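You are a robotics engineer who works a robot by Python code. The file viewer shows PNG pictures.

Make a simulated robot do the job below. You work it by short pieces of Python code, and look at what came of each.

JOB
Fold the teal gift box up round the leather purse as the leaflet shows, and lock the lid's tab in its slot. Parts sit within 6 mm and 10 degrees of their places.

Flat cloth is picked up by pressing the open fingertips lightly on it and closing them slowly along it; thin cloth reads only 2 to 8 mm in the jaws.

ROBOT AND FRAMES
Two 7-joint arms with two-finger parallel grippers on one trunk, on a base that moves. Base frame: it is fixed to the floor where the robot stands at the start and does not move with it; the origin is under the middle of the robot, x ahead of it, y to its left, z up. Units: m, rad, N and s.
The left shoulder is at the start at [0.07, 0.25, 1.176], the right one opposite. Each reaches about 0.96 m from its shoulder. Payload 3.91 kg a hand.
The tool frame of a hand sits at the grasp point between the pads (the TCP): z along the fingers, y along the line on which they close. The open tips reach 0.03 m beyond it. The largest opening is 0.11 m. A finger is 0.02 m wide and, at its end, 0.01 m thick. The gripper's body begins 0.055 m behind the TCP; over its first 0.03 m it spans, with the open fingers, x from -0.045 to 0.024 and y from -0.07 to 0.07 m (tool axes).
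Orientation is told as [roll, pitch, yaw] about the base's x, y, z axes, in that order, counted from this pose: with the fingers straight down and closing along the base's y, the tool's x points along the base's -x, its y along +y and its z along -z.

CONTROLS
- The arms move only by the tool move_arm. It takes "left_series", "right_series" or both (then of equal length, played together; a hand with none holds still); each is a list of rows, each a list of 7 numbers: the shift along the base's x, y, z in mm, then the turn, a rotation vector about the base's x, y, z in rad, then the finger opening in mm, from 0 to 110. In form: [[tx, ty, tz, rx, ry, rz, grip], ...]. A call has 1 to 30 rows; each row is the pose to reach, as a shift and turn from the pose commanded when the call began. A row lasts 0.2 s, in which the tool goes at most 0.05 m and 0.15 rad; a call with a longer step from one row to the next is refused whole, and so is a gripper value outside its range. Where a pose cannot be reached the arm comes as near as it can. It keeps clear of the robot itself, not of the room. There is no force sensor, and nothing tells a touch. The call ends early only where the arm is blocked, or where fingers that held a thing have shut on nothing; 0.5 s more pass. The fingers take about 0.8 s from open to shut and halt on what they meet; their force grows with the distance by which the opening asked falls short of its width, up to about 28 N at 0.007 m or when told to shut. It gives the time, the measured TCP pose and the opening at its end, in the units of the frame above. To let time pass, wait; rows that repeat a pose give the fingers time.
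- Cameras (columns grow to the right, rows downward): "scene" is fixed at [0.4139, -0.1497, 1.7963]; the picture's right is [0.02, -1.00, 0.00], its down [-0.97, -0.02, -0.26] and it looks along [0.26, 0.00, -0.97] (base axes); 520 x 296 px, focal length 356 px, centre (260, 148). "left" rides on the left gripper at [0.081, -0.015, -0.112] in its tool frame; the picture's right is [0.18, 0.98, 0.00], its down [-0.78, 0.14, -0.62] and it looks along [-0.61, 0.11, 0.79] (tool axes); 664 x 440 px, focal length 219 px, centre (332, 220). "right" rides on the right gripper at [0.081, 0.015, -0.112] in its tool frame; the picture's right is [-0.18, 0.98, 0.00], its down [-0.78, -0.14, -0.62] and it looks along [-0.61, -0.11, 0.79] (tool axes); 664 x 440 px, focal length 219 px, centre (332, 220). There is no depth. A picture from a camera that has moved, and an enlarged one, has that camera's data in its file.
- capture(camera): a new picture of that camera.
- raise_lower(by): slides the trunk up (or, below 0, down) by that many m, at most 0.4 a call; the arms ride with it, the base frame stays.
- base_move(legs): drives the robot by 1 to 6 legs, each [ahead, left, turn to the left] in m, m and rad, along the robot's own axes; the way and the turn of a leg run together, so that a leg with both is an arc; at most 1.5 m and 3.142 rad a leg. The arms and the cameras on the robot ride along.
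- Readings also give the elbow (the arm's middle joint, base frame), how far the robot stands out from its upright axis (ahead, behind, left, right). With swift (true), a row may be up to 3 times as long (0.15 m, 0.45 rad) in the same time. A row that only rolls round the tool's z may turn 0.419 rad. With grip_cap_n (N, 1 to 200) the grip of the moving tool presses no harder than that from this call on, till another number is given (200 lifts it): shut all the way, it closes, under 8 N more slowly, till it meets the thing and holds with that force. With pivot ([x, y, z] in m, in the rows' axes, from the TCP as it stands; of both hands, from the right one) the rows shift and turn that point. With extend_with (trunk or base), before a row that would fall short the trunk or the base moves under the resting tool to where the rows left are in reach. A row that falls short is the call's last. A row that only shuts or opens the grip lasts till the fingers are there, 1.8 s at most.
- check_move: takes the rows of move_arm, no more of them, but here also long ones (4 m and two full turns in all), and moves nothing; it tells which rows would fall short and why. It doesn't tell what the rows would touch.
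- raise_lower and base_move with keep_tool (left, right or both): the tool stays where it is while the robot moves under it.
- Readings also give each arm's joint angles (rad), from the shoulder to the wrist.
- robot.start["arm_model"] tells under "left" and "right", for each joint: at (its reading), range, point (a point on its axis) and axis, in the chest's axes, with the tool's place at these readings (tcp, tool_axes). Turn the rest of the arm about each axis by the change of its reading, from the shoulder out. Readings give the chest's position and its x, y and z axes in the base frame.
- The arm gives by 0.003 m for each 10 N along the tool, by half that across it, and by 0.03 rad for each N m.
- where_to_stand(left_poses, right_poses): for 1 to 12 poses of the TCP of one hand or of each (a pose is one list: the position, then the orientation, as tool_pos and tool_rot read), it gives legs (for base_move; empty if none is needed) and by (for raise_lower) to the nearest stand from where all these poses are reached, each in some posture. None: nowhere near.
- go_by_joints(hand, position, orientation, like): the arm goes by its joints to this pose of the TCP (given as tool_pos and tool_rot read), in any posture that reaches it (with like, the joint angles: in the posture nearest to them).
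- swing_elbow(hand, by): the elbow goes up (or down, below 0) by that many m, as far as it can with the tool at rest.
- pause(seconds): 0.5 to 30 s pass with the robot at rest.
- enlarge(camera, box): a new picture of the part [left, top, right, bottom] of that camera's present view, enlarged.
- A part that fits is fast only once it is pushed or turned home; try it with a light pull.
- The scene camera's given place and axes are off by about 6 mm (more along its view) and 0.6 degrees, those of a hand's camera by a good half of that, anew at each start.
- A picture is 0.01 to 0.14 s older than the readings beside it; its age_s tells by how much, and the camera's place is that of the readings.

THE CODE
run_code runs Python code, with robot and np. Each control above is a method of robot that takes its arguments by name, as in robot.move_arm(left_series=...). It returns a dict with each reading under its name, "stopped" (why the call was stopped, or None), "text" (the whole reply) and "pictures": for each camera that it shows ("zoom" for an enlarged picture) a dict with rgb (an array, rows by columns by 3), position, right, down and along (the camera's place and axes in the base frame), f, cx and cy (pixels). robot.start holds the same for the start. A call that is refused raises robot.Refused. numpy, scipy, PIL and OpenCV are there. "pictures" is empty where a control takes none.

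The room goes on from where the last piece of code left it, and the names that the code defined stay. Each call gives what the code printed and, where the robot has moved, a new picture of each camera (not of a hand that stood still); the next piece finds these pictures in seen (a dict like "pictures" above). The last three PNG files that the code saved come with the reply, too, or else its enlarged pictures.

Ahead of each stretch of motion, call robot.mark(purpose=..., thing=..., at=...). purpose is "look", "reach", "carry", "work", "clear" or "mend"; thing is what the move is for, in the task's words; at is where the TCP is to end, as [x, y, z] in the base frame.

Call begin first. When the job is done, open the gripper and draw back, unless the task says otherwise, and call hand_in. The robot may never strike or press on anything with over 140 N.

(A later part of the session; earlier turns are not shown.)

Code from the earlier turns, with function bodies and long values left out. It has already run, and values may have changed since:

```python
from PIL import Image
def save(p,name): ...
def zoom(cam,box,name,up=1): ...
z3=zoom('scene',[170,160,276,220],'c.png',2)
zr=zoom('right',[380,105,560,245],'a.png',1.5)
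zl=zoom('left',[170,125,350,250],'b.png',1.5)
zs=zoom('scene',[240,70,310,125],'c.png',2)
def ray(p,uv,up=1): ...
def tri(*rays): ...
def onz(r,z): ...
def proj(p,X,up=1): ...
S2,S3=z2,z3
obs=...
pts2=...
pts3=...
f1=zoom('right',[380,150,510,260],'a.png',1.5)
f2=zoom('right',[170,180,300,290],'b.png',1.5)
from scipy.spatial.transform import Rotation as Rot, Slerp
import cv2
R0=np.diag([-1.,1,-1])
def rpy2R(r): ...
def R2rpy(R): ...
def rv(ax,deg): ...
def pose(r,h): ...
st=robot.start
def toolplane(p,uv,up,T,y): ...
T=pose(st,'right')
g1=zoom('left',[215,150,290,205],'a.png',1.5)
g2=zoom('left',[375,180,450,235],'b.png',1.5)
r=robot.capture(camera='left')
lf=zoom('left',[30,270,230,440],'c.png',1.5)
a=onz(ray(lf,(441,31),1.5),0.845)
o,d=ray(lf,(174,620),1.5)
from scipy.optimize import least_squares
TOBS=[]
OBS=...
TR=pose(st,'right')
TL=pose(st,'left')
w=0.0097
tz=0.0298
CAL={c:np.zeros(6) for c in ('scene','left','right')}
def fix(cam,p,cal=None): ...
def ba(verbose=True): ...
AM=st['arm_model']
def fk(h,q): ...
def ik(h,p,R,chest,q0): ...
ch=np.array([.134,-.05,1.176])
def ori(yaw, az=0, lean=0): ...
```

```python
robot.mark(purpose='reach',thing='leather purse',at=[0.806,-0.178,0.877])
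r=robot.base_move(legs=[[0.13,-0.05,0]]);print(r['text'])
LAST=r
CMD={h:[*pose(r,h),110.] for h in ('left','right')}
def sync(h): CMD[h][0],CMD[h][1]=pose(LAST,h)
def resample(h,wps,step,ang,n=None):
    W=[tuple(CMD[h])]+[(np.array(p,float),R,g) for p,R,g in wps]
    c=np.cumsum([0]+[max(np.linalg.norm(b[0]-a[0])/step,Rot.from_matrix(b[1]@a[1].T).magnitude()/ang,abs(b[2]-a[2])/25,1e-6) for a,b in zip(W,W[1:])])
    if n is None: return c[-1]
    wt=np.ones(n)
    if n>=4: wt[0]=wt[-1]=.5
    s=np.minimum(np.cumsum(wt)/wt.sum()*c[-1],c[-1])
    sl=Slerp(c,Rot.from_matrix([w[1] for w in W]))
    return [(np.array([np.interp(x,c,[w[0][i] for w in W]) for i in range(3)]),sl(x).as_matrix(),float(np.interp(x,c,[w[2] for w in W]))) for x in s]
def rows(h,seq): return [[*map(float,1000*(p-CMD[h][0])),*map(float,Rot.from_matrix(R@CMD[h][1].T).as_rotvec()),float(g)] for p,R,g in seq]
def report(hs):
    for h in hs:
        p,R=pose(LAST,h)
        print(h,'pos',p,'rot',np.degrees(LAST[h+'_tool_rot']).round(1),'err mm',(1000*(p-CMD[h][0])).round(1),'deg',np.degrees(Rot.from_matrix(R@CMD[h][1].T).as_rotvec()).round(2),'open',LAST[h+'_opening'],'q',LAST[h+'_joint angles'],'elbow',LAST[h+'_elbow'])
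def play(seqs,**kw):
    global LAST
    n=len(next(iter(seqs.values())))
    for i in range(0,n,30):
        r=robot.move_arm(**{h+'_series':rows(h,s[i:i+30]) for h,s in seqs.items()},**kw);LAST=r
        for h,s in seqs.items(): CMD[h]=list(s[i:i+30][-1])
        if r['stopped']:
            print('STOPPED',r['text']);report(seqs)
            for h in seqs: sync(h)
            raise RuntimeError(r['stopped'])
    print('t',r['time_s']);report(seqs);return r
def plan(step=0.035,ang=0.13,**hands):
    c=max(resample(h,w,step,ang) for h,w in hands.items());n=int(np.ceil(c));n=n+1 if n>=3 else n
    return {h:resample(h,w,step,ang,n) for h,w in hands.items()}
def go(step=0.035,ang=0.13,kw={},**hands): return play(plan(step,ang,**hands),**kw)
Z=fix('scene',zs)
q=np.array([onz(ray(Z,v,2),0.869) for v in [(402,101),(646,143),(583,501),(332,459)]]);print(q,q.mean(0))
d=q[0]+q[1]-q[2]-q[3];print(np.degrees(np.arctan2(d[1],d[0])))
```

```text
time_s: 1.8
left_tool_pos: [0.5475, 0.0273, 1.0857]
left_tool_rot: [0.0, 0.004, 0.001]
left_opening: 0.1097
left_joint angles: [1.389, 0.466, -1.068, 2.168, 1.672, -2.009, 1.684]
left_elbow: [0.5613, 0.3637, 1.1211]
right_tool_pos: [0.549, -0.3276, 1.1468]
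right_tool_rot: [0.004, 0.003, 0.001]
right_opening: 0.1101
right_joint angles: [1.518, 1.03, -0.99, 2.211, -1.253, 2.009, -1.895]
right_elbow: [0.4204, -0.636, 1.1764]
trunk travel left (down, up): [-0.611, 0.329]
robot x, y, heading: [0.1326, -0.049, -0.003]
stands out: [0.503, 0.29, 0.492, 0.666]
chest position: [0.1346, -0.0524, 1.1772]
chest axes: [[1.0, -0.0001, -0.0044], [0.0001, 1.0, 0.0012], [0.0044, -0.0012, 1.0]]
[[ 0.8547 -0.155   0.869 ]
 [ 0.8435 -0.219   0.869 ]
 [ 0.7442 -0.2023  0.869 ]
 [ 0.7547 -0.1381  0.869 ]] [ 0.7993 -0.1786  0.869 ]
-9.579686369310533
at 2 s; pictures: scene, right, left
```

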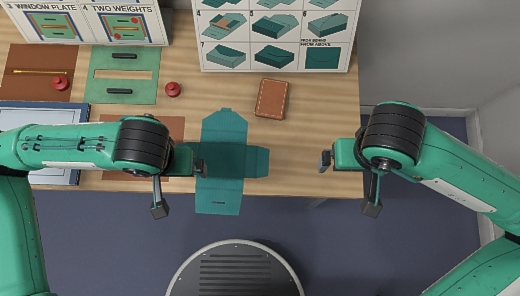

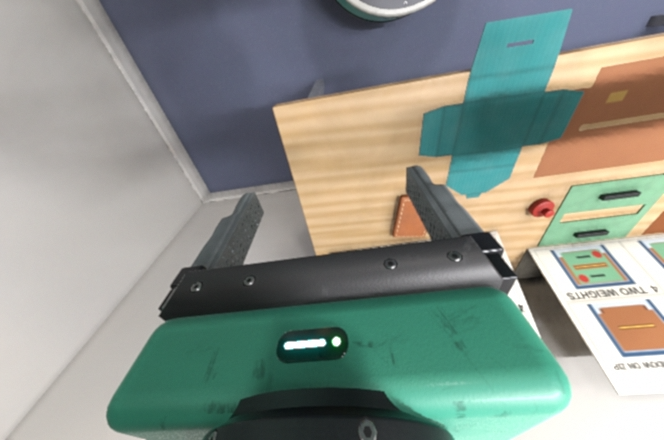

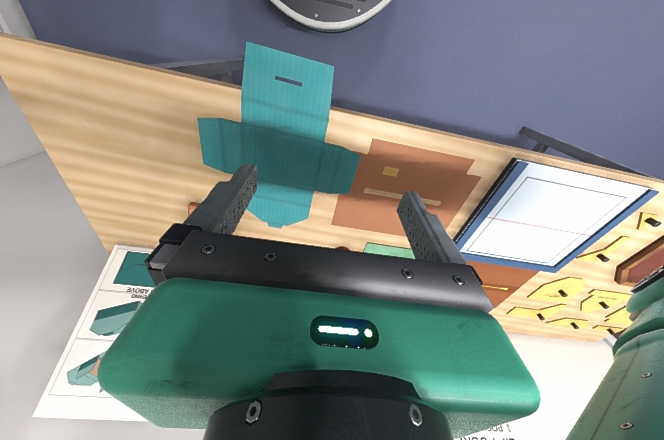

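```python
order=['frL','frCL','bNL','wLN','fLN','fLF','wLF','bFL','lidSL','lidTL','tabBL','tabTL','tabTR','tabBR','lidTR','lidSR','bFR','wRF','fRF','fRN','wRN','bNR','frCR','frR']
ren={'frontL':'frL','frontR':'frR','baseNL':'bNL','wallLN':'wLN','flapLN':'fLN','flapLF':'fLF','baseFL':'bFL','flapRN':'fRN'}
PW={}
for k,v in pts2.items(): PW[k]=onz(ray(fix('scene',S2),v,2),0.8457)
for k,v in pts3.items(): PW[k]=onz(ray(fix('scene',S3),v,2),0.8457)
from scipy.ndimage import map_coordinates,gaussian_filter
def corners(cam,p,name=None,rng=7):
    q=fix(cam,p);im=p['rgb'].astype(float);t=gaussian_filter(np.clip(im[...,1]-im[...,0],0,None),0.6)
    H,W=t.shape;L=[]
    for a,b in zip(order,order[1:]+order[:1]):
        A=proj(q,PW[a]);B=proj(q,PW[b]);l=np.linalg.norm(B-A);d=(B-A)/l;n=np.array([-d[1],d[0]]);pts=[]
        for s in np.linspace(.15,.85,15):
            c=A+s*(B-A);ts=np.linspace(-rng,rng,57);xy=c+ts[:,None]*n
            if xy.min()<1 or xy[:,0].max()>W-1 or xy[:,1].max()>H-1: continue
            v=map_coordinates(t,[xy[:,1]-.5,xy[:,0]-.5],order=1)
            lo,hi=v[:6].mean(),v[-6:].mean()
            if abs(lo-hi)<20 or min(lo,hi)>10: continue
            f=np.clip((v-lo)/(hi-lo),0,1);i=np.argmax(f>.5)
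            pts.append(c+n*np.interp(.5,f[i-1:i+1],ts[i-1:i+1]))
        ok=None
        if len(pts)>=13 and l>20:
            pts=np.array(pts);m=pts.mean(0);nn=np.linalg.svd(pts-m)[2][1]
            if np.abs((pts-m)@nn).max()<1.0 and abs(nn@d)<.08: ok=(nn,nn@m)
        L.append(ok)
    out={}
    for i,k in enumerate(order):
        a,b=L[i-1],L[i]
        if a and b and abs(np.linalg.det([a[0],b[0]]))>.5: out[k]=np.linalg.solve([a[0],b[0]],[a[1],b[1]])
    if name:
        v=cv2.resize(p['rgb'],None,fx=1.5,fy=1.5)
        for k,c in out.items(): cv2.circle(v,tuple(int(x) for x in c*1.5),4,(255,0,0),1)
        Image.fromarray(v).save(name)
    return out
def addview(cam,p,name=None):
    c=corners(cam,p,name);OBS.extend((cam,p,uv,1,k) for k,uv in c.items());print(cam,list(c))
zr2=zoom('right',[385,0,605,245],'a.png');zl2=zoom('left',[180,30,380,240],'b.png')
S4=zoom('scene',[170,130,276,190],'c.png')
OBS=[]
for cam,p,n in [('scene',S2,None),('scene',S3,None),('scene',S4,'c.png'),('right',zr,None),('left',zl,None),('right',zr2,'a.png'),('left',zl2,'b.png')]: addview(cam,p,n)
def prune():
    global OBS
    OBS=[o for o in OBS if len({tuple(np.round(x[1]['position'],2)) for x in OBS if x[4]==o[4]})>1]
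prune();X=ba()
```

```text
scene ['bFL', 'lidSL', 'lidSR', 'bFR']
scene ['frL', 'bNL', 'bNR', 'frR']
scene ['fRF', 'fRN', 'bNR']
right ['frL', 'bNL', 'fLN', 'fLF', 'fRF', 'frR']
left ['frL', 'bNL', 'fLN', 'fLF', 'fRN', 'frR']
right ['frL', 'bNL', 'fLN', 'fLF', 'bFL', 'lidSL', 'lidSR', 'bFR', 'fRF', 'fRN', 'bNR', 'frR']
left ['frL', 'bNL', 'fLN', 'fLF', 'bFL', 'lidSL', 'fRF', 'fRN', 'bNR', 'frR']
rms 0.43271767464861083 max 1.195801284555337
{'scene': array([-0.0001,  0.0021,  0.0084, -0.0096,  0.0014,  0.0076]), 'left': array([ 0.0029, -0.0001, -0.0025, -0.0009, -0.0032, -0.0022]), 'right': array([ 0.0013, -0.0006, -0.0004,  0.0045,  0.0036,  0.0021])}
bFL [0.6704 0.0171 0.8485]
bFR [ 0.6637 -0.1096  0.8494]
bNL [0.5816 0.0218 0.8482]
bNR [ 0.5747 -0.1053  0.8491]
fLF [0.6657 0.0813 0.8491]
fLN [0.5926 0.0852 0.8488]
fRF [ 0.6529 -0.173   0.8498]
fRN [ 0.5792 -0.1695  0.8494]
frL [0.4805 0.0194 0.85  ]
frR [ 0.4748 -0.0926  0.8494]
lidSL [0.7373 0.0134 0.8484]
lidSR [ 0.7301 -0.1133  0.8496]
at 2 s; pictures: c.png, a.png, b.png
```

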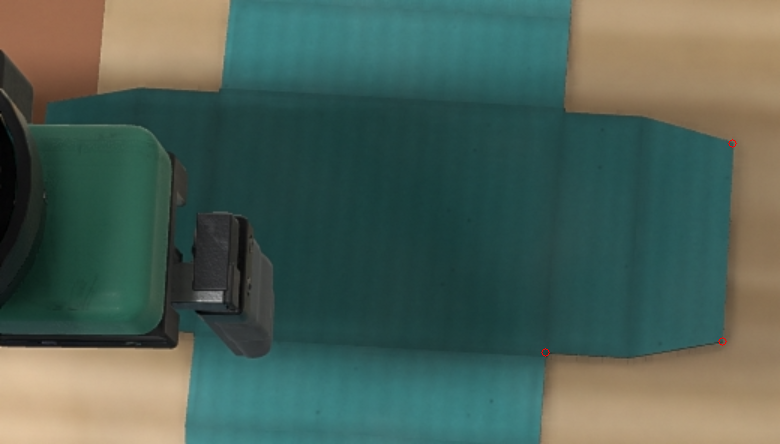

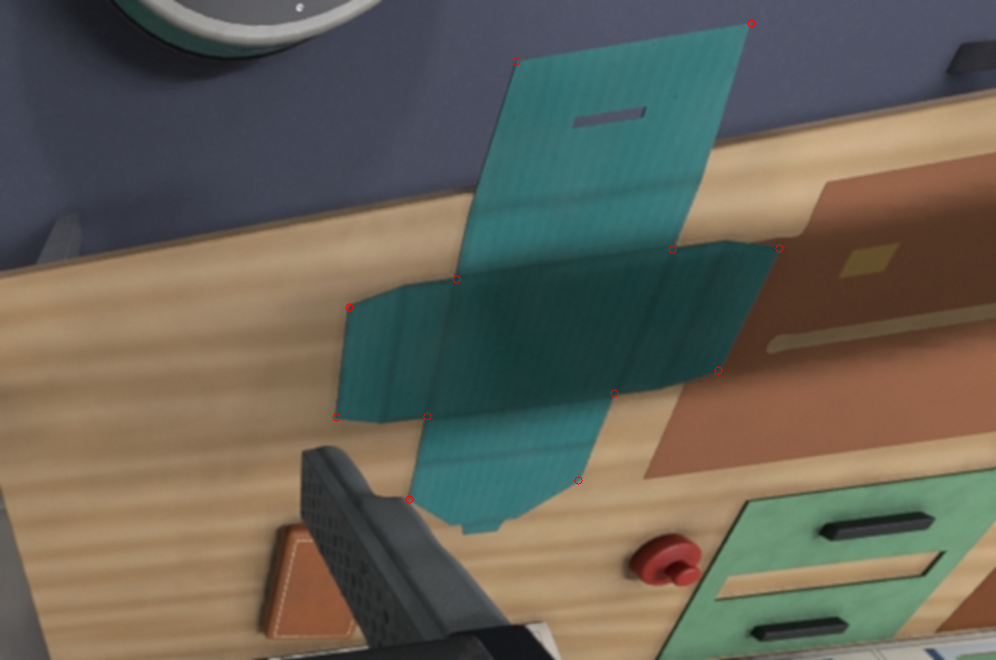

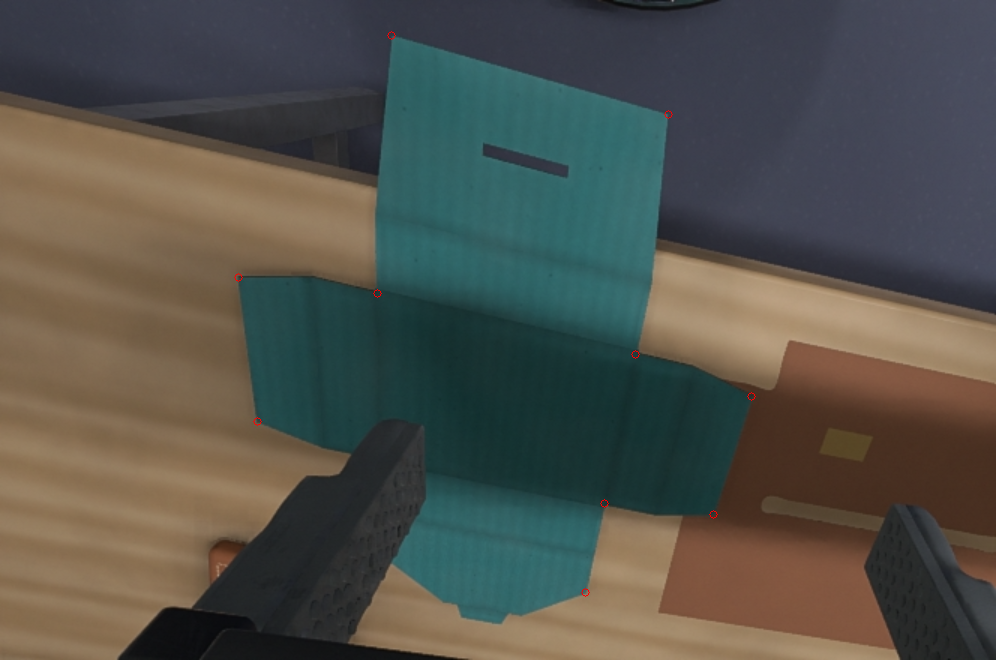

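```python
robot.mark(purpose='reach',thing='leather purse',at=[0.796,-0.18,0.882])
pl=plan(step=.042,left=[((0.72,-0.12,1.0),ori(-7),110),((0.796,-0.18,0.94),ori(-9.6),110)],right=[((0.56,-0.32,1.13),ori(-30),110)])
print(robot.check_move(**{h+'_series':rows(h,s) for h,s in pl.items()})['text'])
r=play(pl)
zl3=zoom('left',[200,60,470,260],'a.png',1.5)
lf=zoom('right',[470,170,664,440],'b.png',1.5)
Image.open('b.png').rotate(180).save('b.png')
```

```text
every row is in reach
t 4.8
left pos [ 0.7939 -0.1796  0.9431] rot [ 0.1  0.  -9.7] err mm [-2.1  0.4  3.1] deg [ 0.06 -0.01 -0.08] open 0.1097 q [1.473, -0.11, -1.51, 0.955, 1.447, -1.571, 0.894] elbow [0.5931, 0.1377, 1.1387]
right pos [ 0.558  -0.3181  1.1298] rot [ -0.1  -0.1 -30.1] err mm [-2.   1.9 -0.2] deg [-0.11 -0.07 -0.14] open 0.1101 q [1.693, 1.052, -1.253, 2.208, -1.265, 1.873, -1.407] elbow [0.4112, -0.6388, 1.2092]
at 5 s; pictures: scene, right, left, a.png, b.png
```

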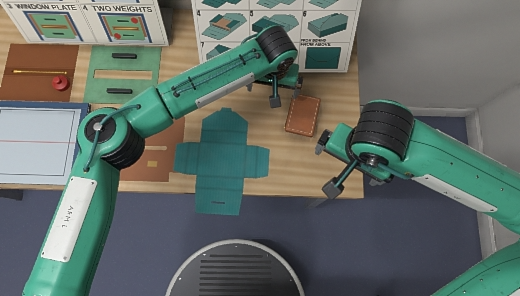

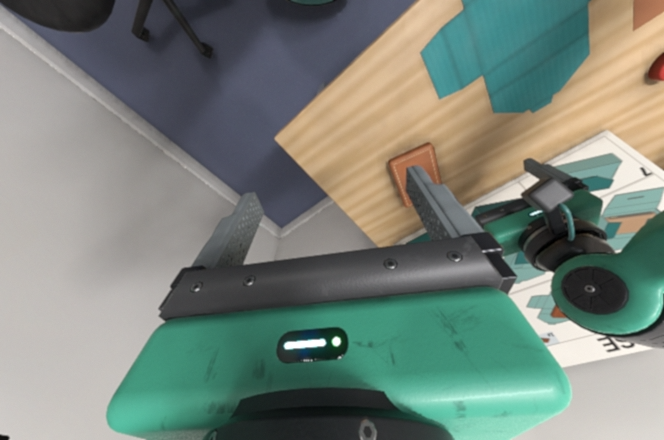

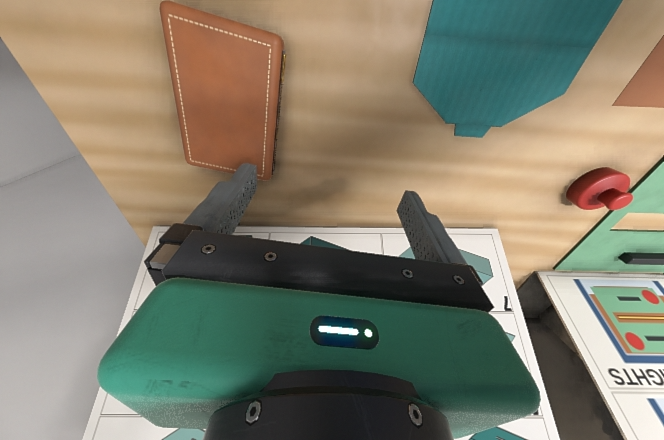

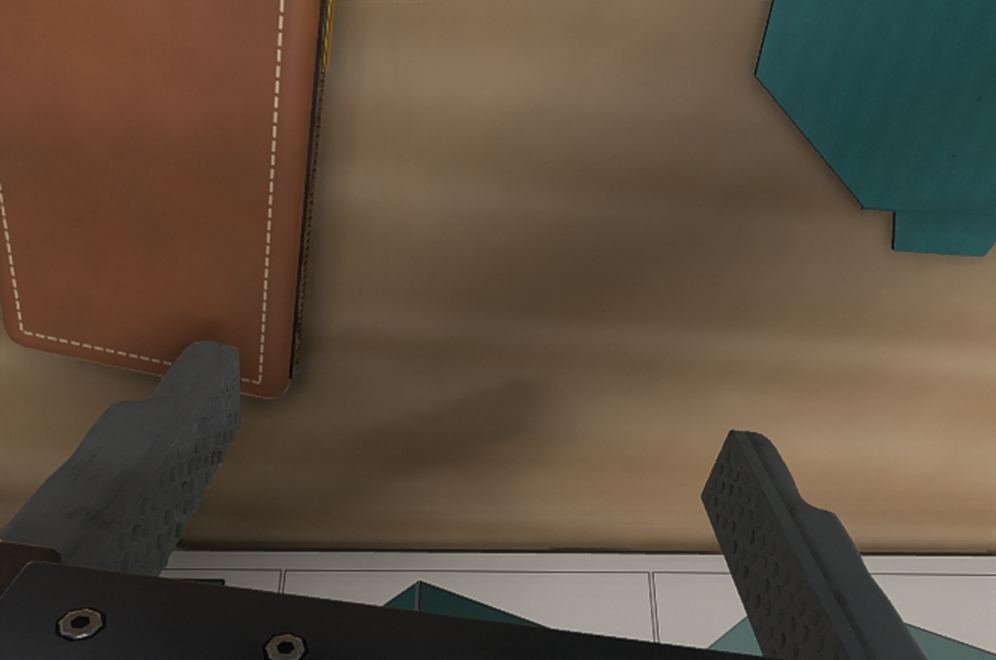

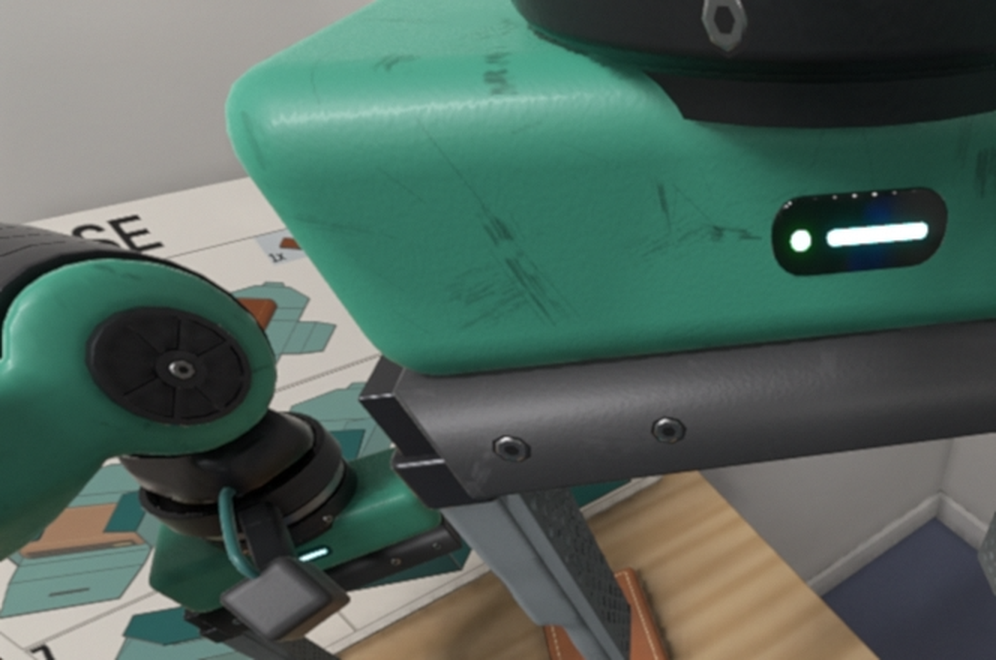

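```python
print(LAST['text'])
zl3=zoom('left',[120,0,420,200],'a.png',1.5)
zs3=zoom('scene',[268,88,338,143],'b.png',2)
zr3=zoom('right',[360,125,480,215],'c.png',1.5)
zl3b=zoom('left',[390,0,630,160],'d.png');zr3b=zoom('right',[410,0,610,130],'d.png')
addview('left',zl3b);addview('right',zr3b)
import os;os.remove('d.png')
```

```text
time_s: 4.8
left_tool_pos: [0.7939, -0.1796, 0.9431]
left_tool_rot: [0.001, 0.0, -0.169]
left_opening: 0.1097
left_joint angles: [1.473, -0.11, -1.51, 0.955, 1.447, -1.571, 0.894]
left_elbow: [0.5931, 0.1377, 1.1387]
right_tool_pos: [0.558, -0.3181, 1.1298]
right_tool_rot: [-0.001, -0.002, -0.526]
right_opening: 0.1101
right_joint angles: [1.693, 1.052, -1.253, 2.208, -1.265, 1.873, -1.407]
right_elbow: [0.4112, -0.6388, 1.2092]
left joints allow a turn about the tool's z of: [3.84, -2.094]
right joints allow a turn about the tool's z of: [4.538, -1.571]
trunk travel left (down, up): [-0.611, 0.329]
robot x, y, heading: [0.1324, -0.049, -0.003]
stands out: [0.719, 0.29, 0.314, 0.666]
chest position: [0.1337, -0.0512, 1.1759]
chest axes: [[1.0, -0.0001, -0.004], [0.0001, 1.0, 0.0017], [0.004, -0.0017, 1.0]]
left []
right ['fRF', 'fRN']
at 5 s; pictures: a.png, b.png, c.png
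```

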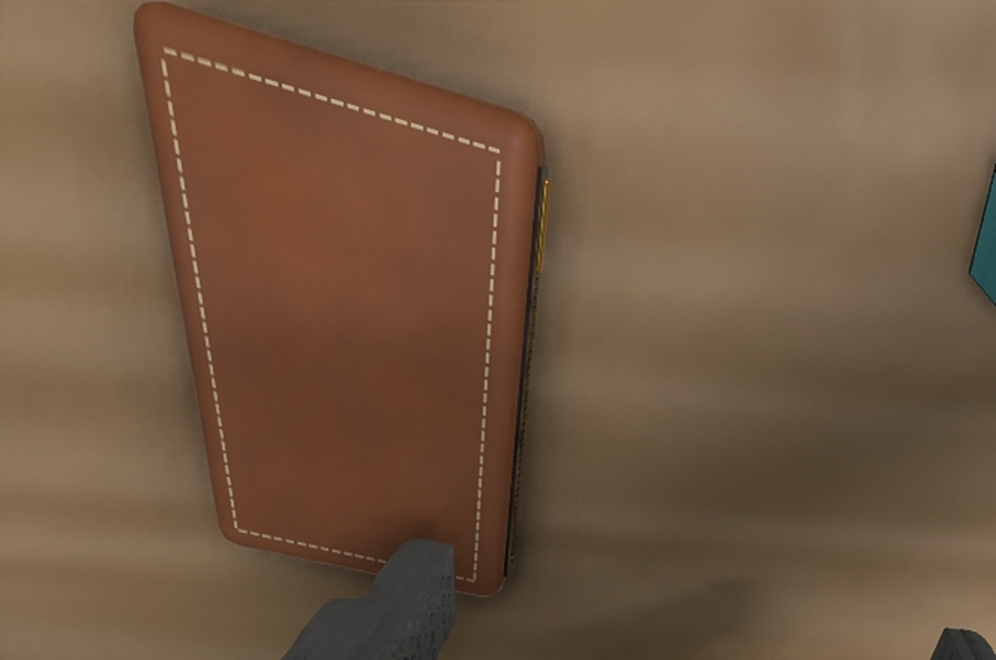

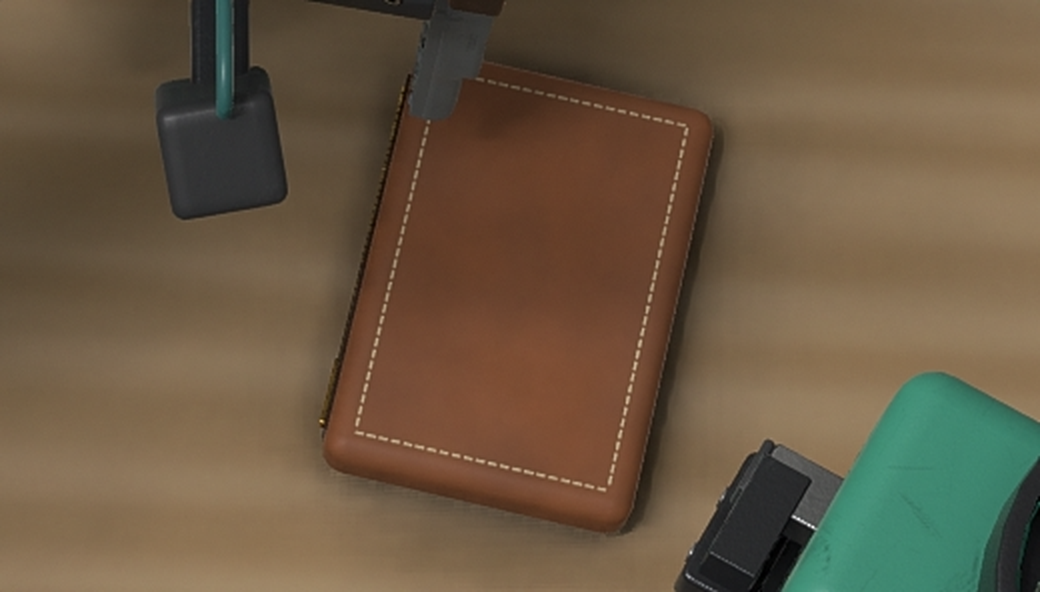

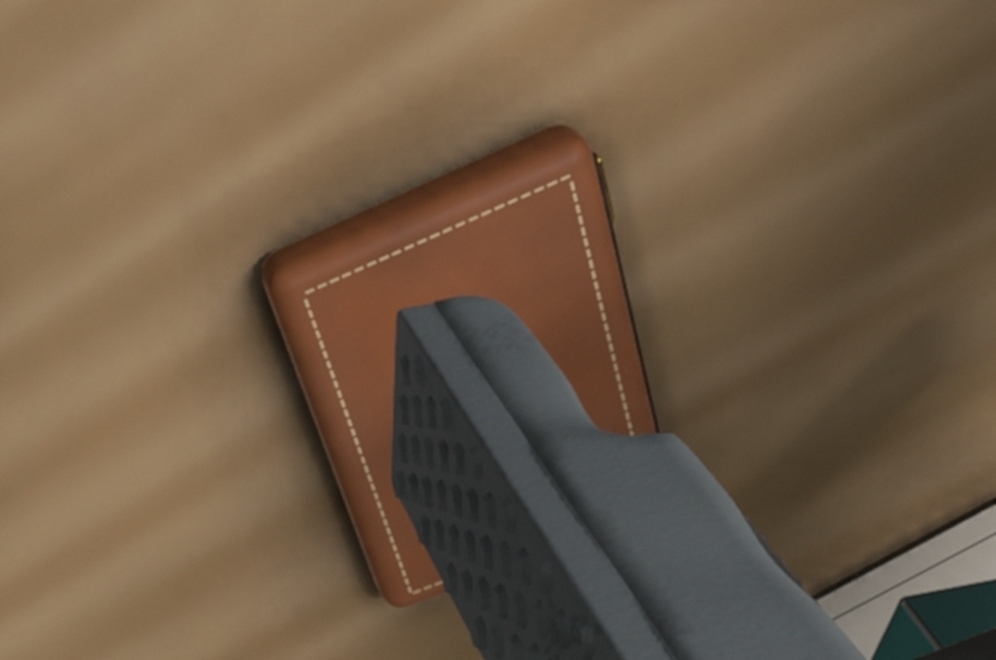

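```python
for n,l_,s_,r_ in [('pNR',(162,48),(609,490),(304,293)),('pNL',(500,150),(356,433),(571,176)),('pFR',(236,531),(687,126),(411,594))]:
    OBS+=[('left',zl3,l_,1.5,n),('scene',zs3,s_,2,n),('right',zr3,r_,1.5,n)]
def setPW(z):
    for k,v in pts2.items(): PW[k]=onz(ray(fix('scene',S2),v,2),z)
    for k,v in pts3.items(): PW[k]=onz(ray(fix('scene',S3),v,2),z)
def ba(verbose=True):
    names=sorted({o[4] for o in OBS});cams=list(CAL)
    X0=[tri(*[ray(fix(o[0],o[1]),o[2],o[3]) for o in OBS if o[4]==n])[0] for n in names]
    key=lambda o:(o[0],tuple(np.round(o[1]['position'],3)))
    views=sorted({key(o) for o in OBS if o[0]!='scene'});nX=3*len(names)
    def res(x):
        cal={c:x[6*i:6*i+6] for i,c in enumerate(cams)};X=dict(zip(names,x[18:18+nX].reshape(-1,3)));V=dict(zip(views,x[18+nX:].reshape(-1,6)));out=[];cache={}
        for o in OBS+TOBS:
            c,p,uv,up,n=o;sig=(0.0004 if c=='scene' else 0.0012);w=isinstance(n,str)
            if (id(p),w) not in cache: cache[id(p),w]=fix(c,p,{c:cal[c]+(V.get(key(o),0) if w else 0)})
            out+=list((proj(cache[id(p),w],X[n] if w else n)-np.array(uv)/up)/p['f']/(sig if w else .003))
        for c in cams: out+=list(cal[c]/(np.array([.005,.005,.008,.008,.008,.008]) if c=='scene' else np.array([.003]*3+[.005]*3)))
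        for v in V.values(): out+=list(v/np.array([.0007]*3+[.0015]*3))
        return np.array(out)
    s=least_squares(res,np.r_[np.concatenate([CAL[c] for c in cams]),np.ravel(X0),np.zeros(6*len(views))],x_scale=1e-3,max_nfev=8)
    for i,c in enumerate(cams): CAL[c]=s.x[6*i:6*i+6]
    X=dict(zip(names,s.x[18:18+nX].reshape(-1,3)));sd=np.sqrt(np.diag(np.linalg.inv(s.jac.T@s.jac)))
    if verbose:
        print('rms',np.sqrt(np.mean(s.fun**2)),'max',np.abs(s.fun).max(),'sd',sd[18:21]);print(CAL)
        for n in names: print(n,X[n])
    return X
c=corners('left',zl3b,'a.png',14);print(c);OBS.extend(('left',zl3b,uv,1,k) for k,uv in c.items())
prune();X=ba()
zp=np.mean([X[k][2] for k in('pNR','pNL','pFR')])
q=np.array([onz(ray(fix('left',zl3),v,1.5),zp) for v in [(474,580),(236,531),(162,48),(500,150)]]);print(q,q.mean(0))
d=q[0]+q[1]-q[2]-q[3];pyaw=np.degrees(np.arctan2(d[1],d[0]));PC=q.mean(0);print(pyaw,np.linalg.norm(q-np.roll(q,1,0),axis=1))
```

```text
{'lidSL': array([480.2734, 258.7254]), 'tabTR': array([180.714 , 373.6191])}
rms 0.40467122436102354 max 1.3207943042715033 sd [0.0009 0.0008 0.0014]
{'scene': array([-0.0013,  0.0022,  0.0069, -0.0079,  0.001 ,  0.003 ]), 'left': array([ 0.0019, -0.0002, -0.0025, -0.0016,  0.0021, -0.0039]), 'right': array([ 0.0008, -0.0012, -0.0004,  0.0006,  0.0066,  0.0005])}
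bFL [0.6712 0.0191 0.8484]
bFR [ 0.665  -0.1079  0.849 ]
bNL [0.5821 0.0233 0.8479]
bNR [ 0.5759 -0.104   0.8483]
fLF [0.6661 0.0831 0.8493]
fLN [0.5928 0.0867 0.8488]
fRF [ 0.6548 -0.1715  0.8485]
fRN [ 0.5806 -0.1683  0.8484]
frL [0.4809 0.0204 0.8496]
frR [ 0.4756 -0.0918  0.8487]
lidSL [0.7381 0.0156 0.8487]
lidSR [ 0.7316 -0.1113  0.8495]
pFR [ 0.7945 -0.3061  0.8661]
pNL [ 0.7104 -0.22    0.8663]
pNR [ 0.696  -0.2834  0.8656]
[[ 0.8086 -0.2421  0.866 ]
 [ 0.7947 -0.3055  0.866 ]
 [ 0.6961 -0.2825  0.866 ]
 [ 0.7106 -0.2194  0.866 ]] [ 0.7525 -0.2624  0.866 ]
-13.087489429937134 [0.1006 0.0649 0.1012 0.0648]
at 5 s; pictures: a.png
```

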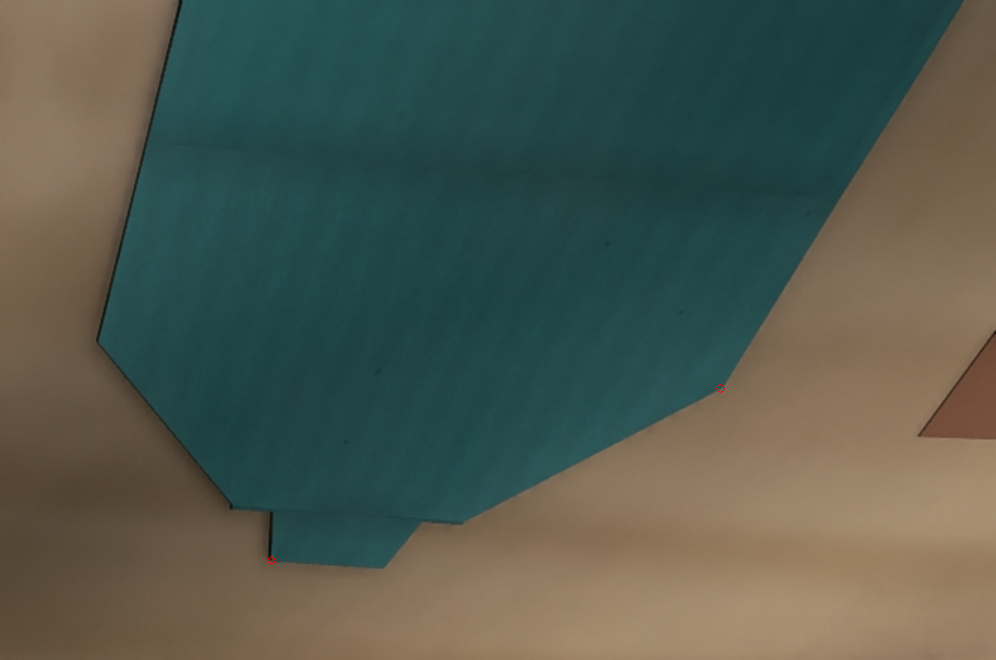

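```python
OBS+=[('right',zr,(800,229),1.5,'lea1'),('left',zl,(854,403),1.5,'lea1'),('right',zr2,(826,183),1.5,'lea1'),('left',zl2,(790,341),1.5,'lea1'),
('right',zr,(595,581),1.5,'lea2'),('right',zr2,(643,479),1.5,'lea2'),('left',zl2,(660,611),1.5,'lea2'),('left',zl3b,(920,436),1.5,'lea2'),('scene',S2,(152,165),2,'lea2'),('left',zl3b,(100,341),1.5,'lidSR')]
for k,uv in {'tabTR':(272,559),'tabTL':(384,568),'lidTR':(233,509),'lidTL':(462,524)}.items(): OBS+=[('left',zl3b,uv,1.5,k),('scene',S2,pts2[k],2,k)]
X=ba()
ZC=np.mean([X[k][2] for k in ('bFL','bFR','bNL','bNR')]);setPW(ZC)
C=(PW['bFL']+PW['bFR']+PW['bNL']+PW['bNR'])/4
ey=(PW['bFL']+PW['bNL']-PW['bFR']-PW['bNR']+PW['fLF']+PW['fLN']-PW['fRF']-PW['fRN']);ey/=np.linalg.norm(ey);ex=np.cross(ey,[0,0,1]);byaw=np.degrees(np.arctan2(ex[1],ex[0]))
print(C,byaw);print({k:(round(1000*float((v-C)@ex),1),round(1000*float((v-C)@ey),1)) for k,v in PW.items()})
```

```text
rms 0.42820682493551593 max 1.3515905193415563 sd [0.0009 0.0008 0.0013]
{'scene': array([-0.    ,  0.0023,  0.007 , -0.0079, -0.0002,  0.0031]), 'left': array([ 0.0021, -0.0003, -0.0025, -0.0019,  0.0011, -0.0039]), 'right': array([ 0.0008, -0.0012, -0.0004,  0.001 ,  0.0063,  0.0007])}
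bFL [0.6712 0.0189 0.8484]
bFR [ 0.665  -0.108   0.8488]
bNL [0.5821 0.0231 0.848 ]
bNR [ 0.5758 -0.1041  0.8485]
fLF [0.6661 0.0829 0.8493]
fLN [0.5928 0.0865 0.8489]
fRF [ 0.6546 -0.1717  0.8488]
fRN [ 0.5805 -0.1684  0.8487]
frL [0.4809 0.0203 0.8496]
frR [ 0.4756 -0.0919  0.8488]
lea1 [0.5618 0.0978 0.8471]
lea2 [0.7464 0.0647 0.8471]
lidSL [0.7381 0.0154 0.8488]
lidSR [ 0.7321 -0.1113  0.8482]
lidTL [ 0.7651 -0.0231  0.848 ]
lidTR [ 0.763  -0.0745  0.8477]
pFR [ 0.7945 -0.3062  0.8661]
pNL [ 0.7104 -0.22    0.866 ]
pNR [ 0.6959 -0.2835  0.8654]
tabTL [ 0.7747 -0.0366  0.8486]
tabTR [ 0.7733 -0.0625  0.8486]
[ 0.6235 -0.0426  0.8484] -2.5925046104261855
{'tabTL': (150.8, 12.9), 'tabTR': (151.1, -12.9), 'tabBL': (140.5, 16.6), 'tabBR': (140.3, -16.7), 'lidTL': (140.3, 25.8), 'lidTR': (140.5, -25.5), 'lidSL': (111.7, 63.7), 'lidSR': (112.0, -63.8), 'lidCL': (82.5, 63.6), 'lidCR': (81.8, -64.2), 'bFL': (45.6, 63.8), 'bFR': (45.6, -64.4), 'wLF': (45.5, 95.0), 'wRF': (45.3, -94.6), 'fLF': (37.2, 128.0), 'fRF': (37.2, -127.7), 'fLN': (-36.9, 128.0), 'wLN': (-45.4, 93.8), 'bNL': (-45.6, 64.4), 'bNR': (-45.5, -63.8), 'wRN': (-45.4, -94.1), 'fRN': (-37.1, -128.0), 'frCL': (-79.1, 63.9), 'frCR': (-79.4, -64.1), 'frL': (-145.2, 56.2), 'frR': (-145.4, -56.0), 's1': (-112.8, 18.7), 's2': (-112.7, -18.1), 's3': (-117.5, -18.3), 's4': (-117.6, 18.7), 'tabledgeL': (-95.4, 129.3), 'tabledgeR': (-87.0, -150.6)}
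at 5 s; pictures: none, as the robot has not moved
```

```python
sync('left');sync('right')
g=np.array([PC[0],PC[1],0.881]);Rg=ori(pyaw)
robot.mark(purpose='reach',thing='leather purse',at=g.tolist())
pl=plan(step=.03,left=[(g+[0.004,0.008,0.04],Rg,110),(g+[0,0,0.025],Rg,108),(g,Rg,100)])
pl['left']+=[(g,Rg,60)]
print(robot.check_move(left_series=rows('left',pl['left']))['text'])
r=play(pl,grip_cap_n=12)
```

```text
every row is in reach
t 7.9
left pos [ 0.7531 -0.2602  0.8826] rot [  0.3  -0.1 -13.2] err mm [0.6 2.2 1.6] deg [ 0.25 -0.18 -0.09] open 0.0796 q [1.384, -0.298, -1.562, 0.81, 1.393, -1.492, 0.883] elbow [0.5692, 0.0635, 1.1055]
at 8 s; pictures: scene, left
```

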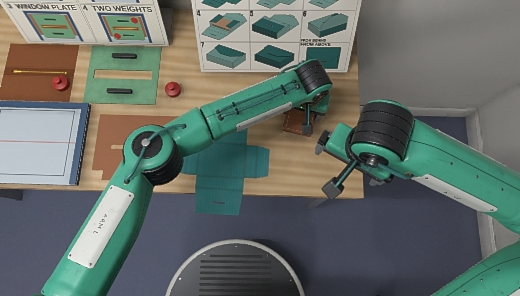

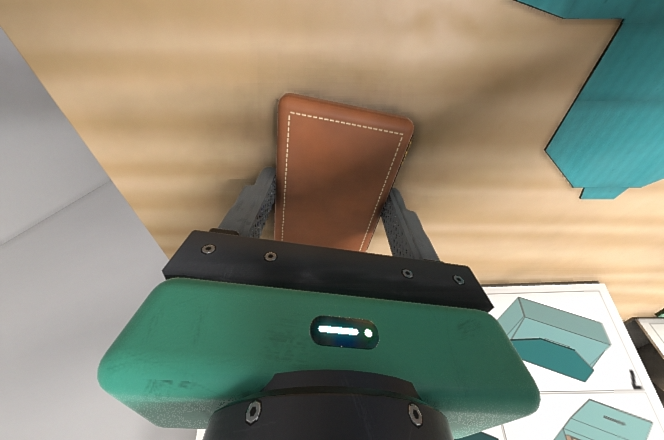

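```python
zl4=zoom('left',[480,0,664,210],'a.png');addview('left',zl4);Tg=pose(LAST,'left')
place=np.array([C[0],C[1],0.881+0.0016]);Rp=ori(byaw+90)
robot.mark(purpose='carry',thing='leather purse',at=place.tolist())
pl=plan(step=.03,ang=.14,left=[(g+[-0.004,0.006,0.03],ori(pyaw+3),60),((0.69,-0.15,0.93),ori(38),60),(place+[0.005,-0.01,0.025],ori(byaw+85),60),(place+[0,0,0.012],Rp,60)])
print(robot.check_move(left_series=rows('left',pl['left']))['text'])
r=play(pl)
zl5=zoom('left',[150,0,540,260],'a.png',1.5)
lf=zoom('right',[500,170,664,380],'b.png',1.5)
Image.open('b.png').rotate(180).save('b.png')
zr5=zoom('right',[400,0,620,140],'c.png',1.5)
```

```text
left ['tabBL', 'tabTL', 'tabTR', 'tabBR', 'lidTR', 'lidSR']
every row is in reach
t 11.4
left pos [ 0.6233 -0.0403  0.8939] rot [ 0.  -0.1 87.4] err mm [-0.2  2.3 -0.7] deg [ 0.11 -0.01 -0.03] open 0.0796 q [1.278, 0.372, -1.475, 1.864, 1.302, -1.635, 2.997] elbow [0.5648, 0.3262, 1.0682]
at 11 s; pictures: scene, left, a.png, b.png, c.png
```

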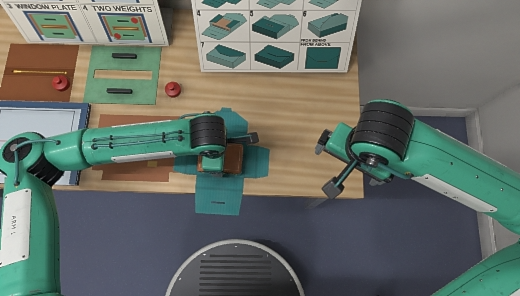

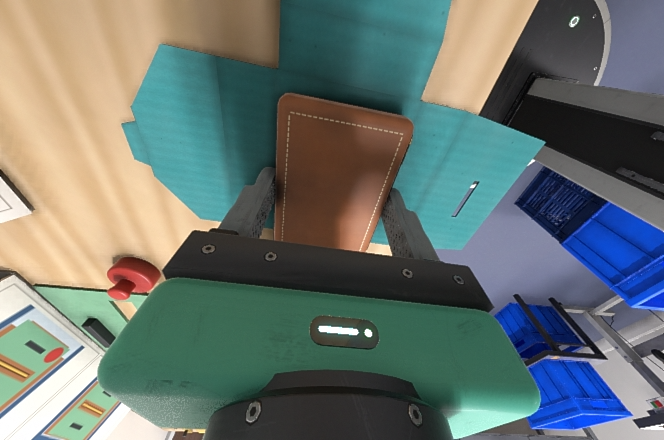

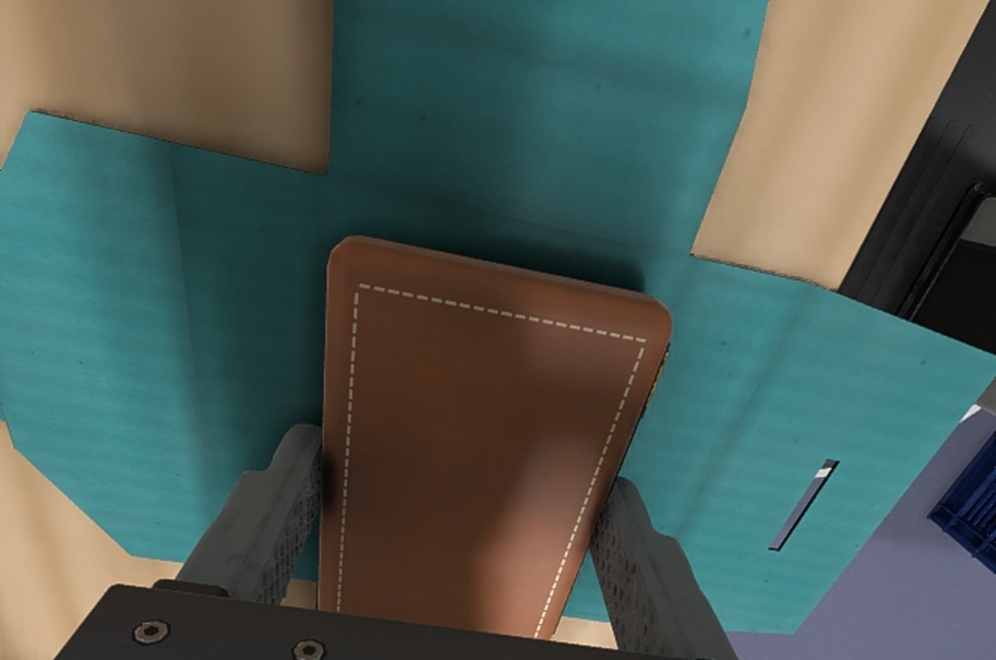

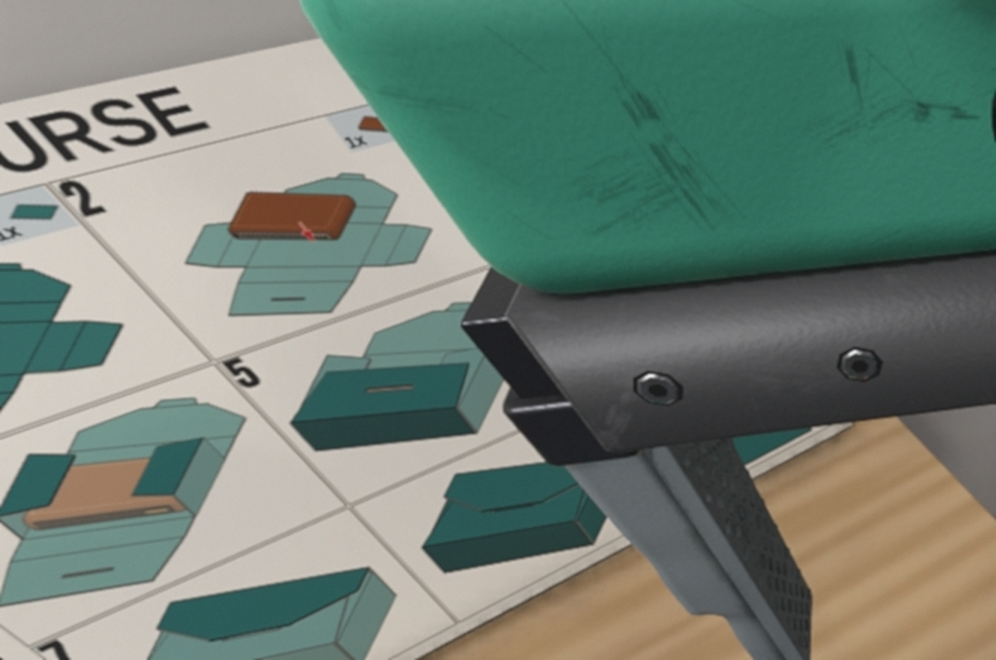

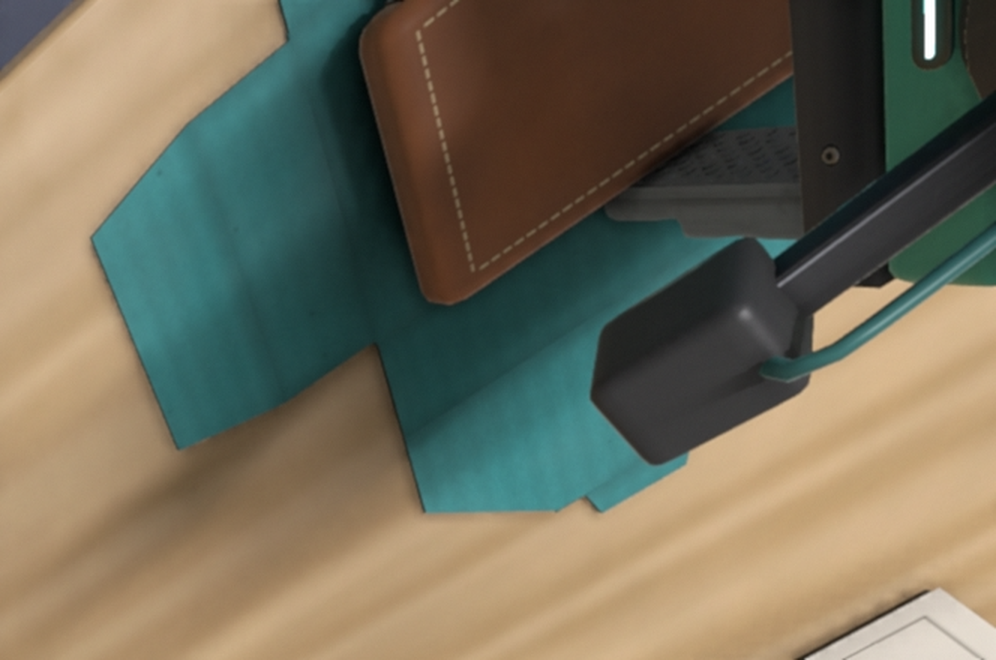

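```python
for k,uv in {'bFR':(328,174),'bNR':(691,256),'lidSR':(31,112),'lidSL':(131,556),'frL':(794,633)}.items(): OBS.append(('left',zl5,uv,1.5,k))
for k,uv in {'bFR':(376,344),'bNR':(287,39),'lidSR':(426,513)}.items(): OBS.append(('right',zr5,uv,1.5,k))
OBS+=[('left',zl5,(357,285),1.5,'qF'),('right',zr5,(474,272),1.5,'qF'),('left',zl5,(646,340),1.5,'qN'),('right',zr5,(417,33),1.5,'qN')]
prune();X=ba()
ZC=np.mean([X[k][2] for k in ('bFL','bFR','bNL','bNR')]);setPW(ZC)
C=(X['bFL']+X['bFR']+X['bNL']+X['bNR'])/4
ey=(X['bFL']+X['bNL']-X['bFR']-X['bNR']+X['fLF']+X['fLN']-X['fRF']-X['fRN']);ey[2]=0;ey/=np.linalg.norm(ey);ex=np.cross(ey,[0,0,1]);byaw=np.degrees(np.arctan2(ex[1],ex[0]));ez=np.array([0,0,1.])
def B(u,v,w): return C+(u*ex+v*ey+w*ez)/1000
def iB(p): return (1000*np.array([(p-C)@ex,(p-C)@ey,(p-C)@ez])).round(1)
print(C,byaw)
for k in X: print(k,iB(X[k]))
print('tcp',iB(pose(LAST,'left')[0]))
```

```text
rms 0.6490804386216451 max 3.2883545493918422 sd [0.0007 0.0007 0.0012]
{'scene': array([ 0.0008,  0.002 ,  0.0081, -0.0092, -0.0004,  0.0018]), 'left': array([ 0.0018,  0.0003, -0.0028,  0.0014,  0.0017, -0.0047]), 'right': array([ 0.0011, -0.0013, -0.0004,  0.0005,  0.0052, -0.001 ])}
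bFL [0.6699 0.018  0.8489]
bFR [ 0.6647 -0.1095  0.8501]
bNL [0.5811 0.0221 0.8482]
bNR [ 0.5743 -0.105   0.85  ]
fLF [0.6649 0.082  0.8494]
fLN [0.5918 0.0856 0.8489]
fRF [ 0.6535 -0.1722  0.8497]
fRN [ 0.5796 -0.1691  0.8496]
frL [0.4801 0.0194 0.8492]
frR [ 0.4749 -0.0929  0.8494]
lea1 [0.5609 0.0969 0.847 ]
lea2 [0.7446 0.0636 0.8479]
lidSL [0.7365 0.0146 0.8498]
lidSR [ 0.7309 -0.1118  0.8487]
lidTL [ 0.7634 -0.0239  0.8489]
lidTR [ 0.7611 -0.0751  0.8489]
pFR [ 0.7935 -0.3063  0.8661]
pNL [ 0.7093 -0.2203  0.8664]
pNR [ 0.6949 -0.2837  0.866 ]
qF [ 0.6532 -0.0932  0.8794]
qN [ 0.5886 -0.0907  0.879 ]
tabTL [ 0.773  -0.0373  0.8495]
tabTR [ 0.7717 -0.0632  0.8494]
[ 0.6225 -0.0436  0.8493] -2.680266025922464
bFL [44.5 63.7 -0.4]
bFR [ 45.2 -63.8   0.8]
bNL [-44.4  63.7  -1.1]
bNR [-45.3 -63.6   0.7]
fLF [ 36.5 127.4   0.1]
fLN [-36.7 127.6  -0.4]
fRF [  37.  -127.1    0.4]
fRN [ -37.  -127.3    0.3]
frL [-145.2   56.2   -0.1]
frR [-145.2  -56.2    0.1]
lea1 [-68.1 137.5  -2.3]
lea2 [117.  112.8  -1.4]
lidSL [111.1  63.4   0.5]
lidSR [111.4 -63.   -0.6]
lidTL [139.9  26.2  -0.4]
lidTR [139.9 -25.   -0.4]
pFR [ 183.1 -254.4   16.8]
pNL [  94.9 -172.4   17.1]
pNR [  83.6 -236.5   16.7]
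qF [ 33.  -48.2  30.1]
qN [-31.7 -48.6  29.7]
tabTL [150.   13.4   0.2]
tabTR [150.  -12.6   0.1]
tcp [ 0.7  3.3 44.6]
at 11 s; pictures: none, as the robot has not moved
```

```python
sync('left')
p0=CMD['left'][0];Rp=ori(byaw+90)
pd=p0+(-0.3*ex-2*ey-11.2*ez)/1000
wallR=B(0,-83,33)
print(robot.check_move(left_series=rows('left',[(pd,Rp,60),(B(0,-40,35),Rp,100),(wallR,Rp,100)]))['text'])
robot.mark(purpose='carry',thing='leather purse',at=pd.tolist())
r=play({'left':[(pd+[0,0,.005],Rp,60),(pd+[0,0,.0015],Rp,60),(pd,Rp,60),(pd,Rp,100)]})
```

```text
every row is in reach
t 12.4
left pos [ 0.6218 -0.0421  0.8823] rot [ 0.1 -0.2 87.3] err mm [-1.1  0.2 -0.4] deg [ 0.23  0.05 -0.  ] open 0.0993 q [1.269, 0.367, -1.497, 1.854, 1.286, -1.614, 2.993] elbow [0.5616, 0.3261, 1.0633]
at 12 s; pictures: scene, left
```

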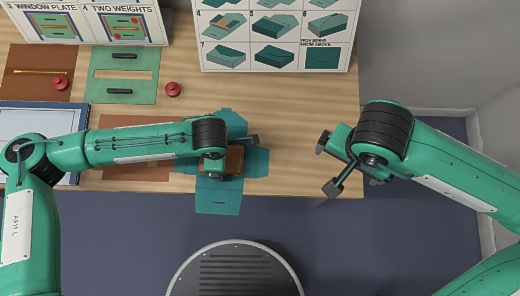

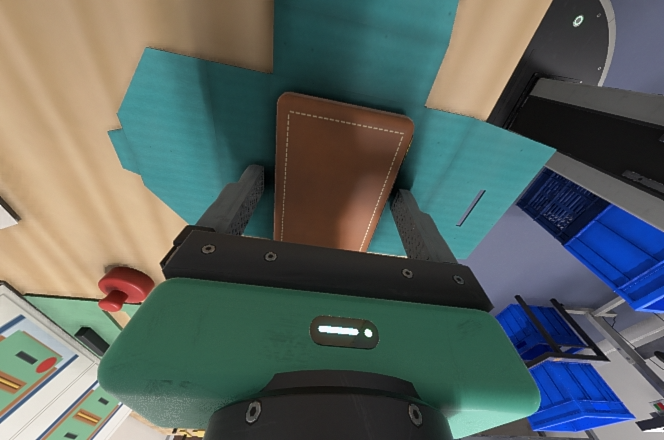

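```python
robot.mark(purpose='reach',thing='gift box right side wall',at=B(0,-83,28).tolist())
r=go(step=.03,left=[(B(0.5,-15,38),Rp,100),(B(0.5,-75,38),Rp,100),(B(0.5,-83,33),Rp,100)])
zl6=zoom('left',[180,50,500,260],'a.png',1.5)
zr6=zoom('right',[410,0,530,110],'c.png',1.5)
print(iB(pose(LAST,'left')[0]))
```

```text
t 13.7
left pos [ 0.6183 -0.1269  0.8826] rot [ 0.1 -0.3 87.3] err mm [-0.8 -0.4  0.3] deg [ 0.29  0.1  -0.  ] open 0.0993 q [1.173, 0.147, -1.396, 1.703, 1.189, -1.728, 3.016] elbow [0.5661, 0.241, 1.024]
[ -0.3 -83.4  33.3]
at 14 s; pictures: scene, left, a.png, c.png
```

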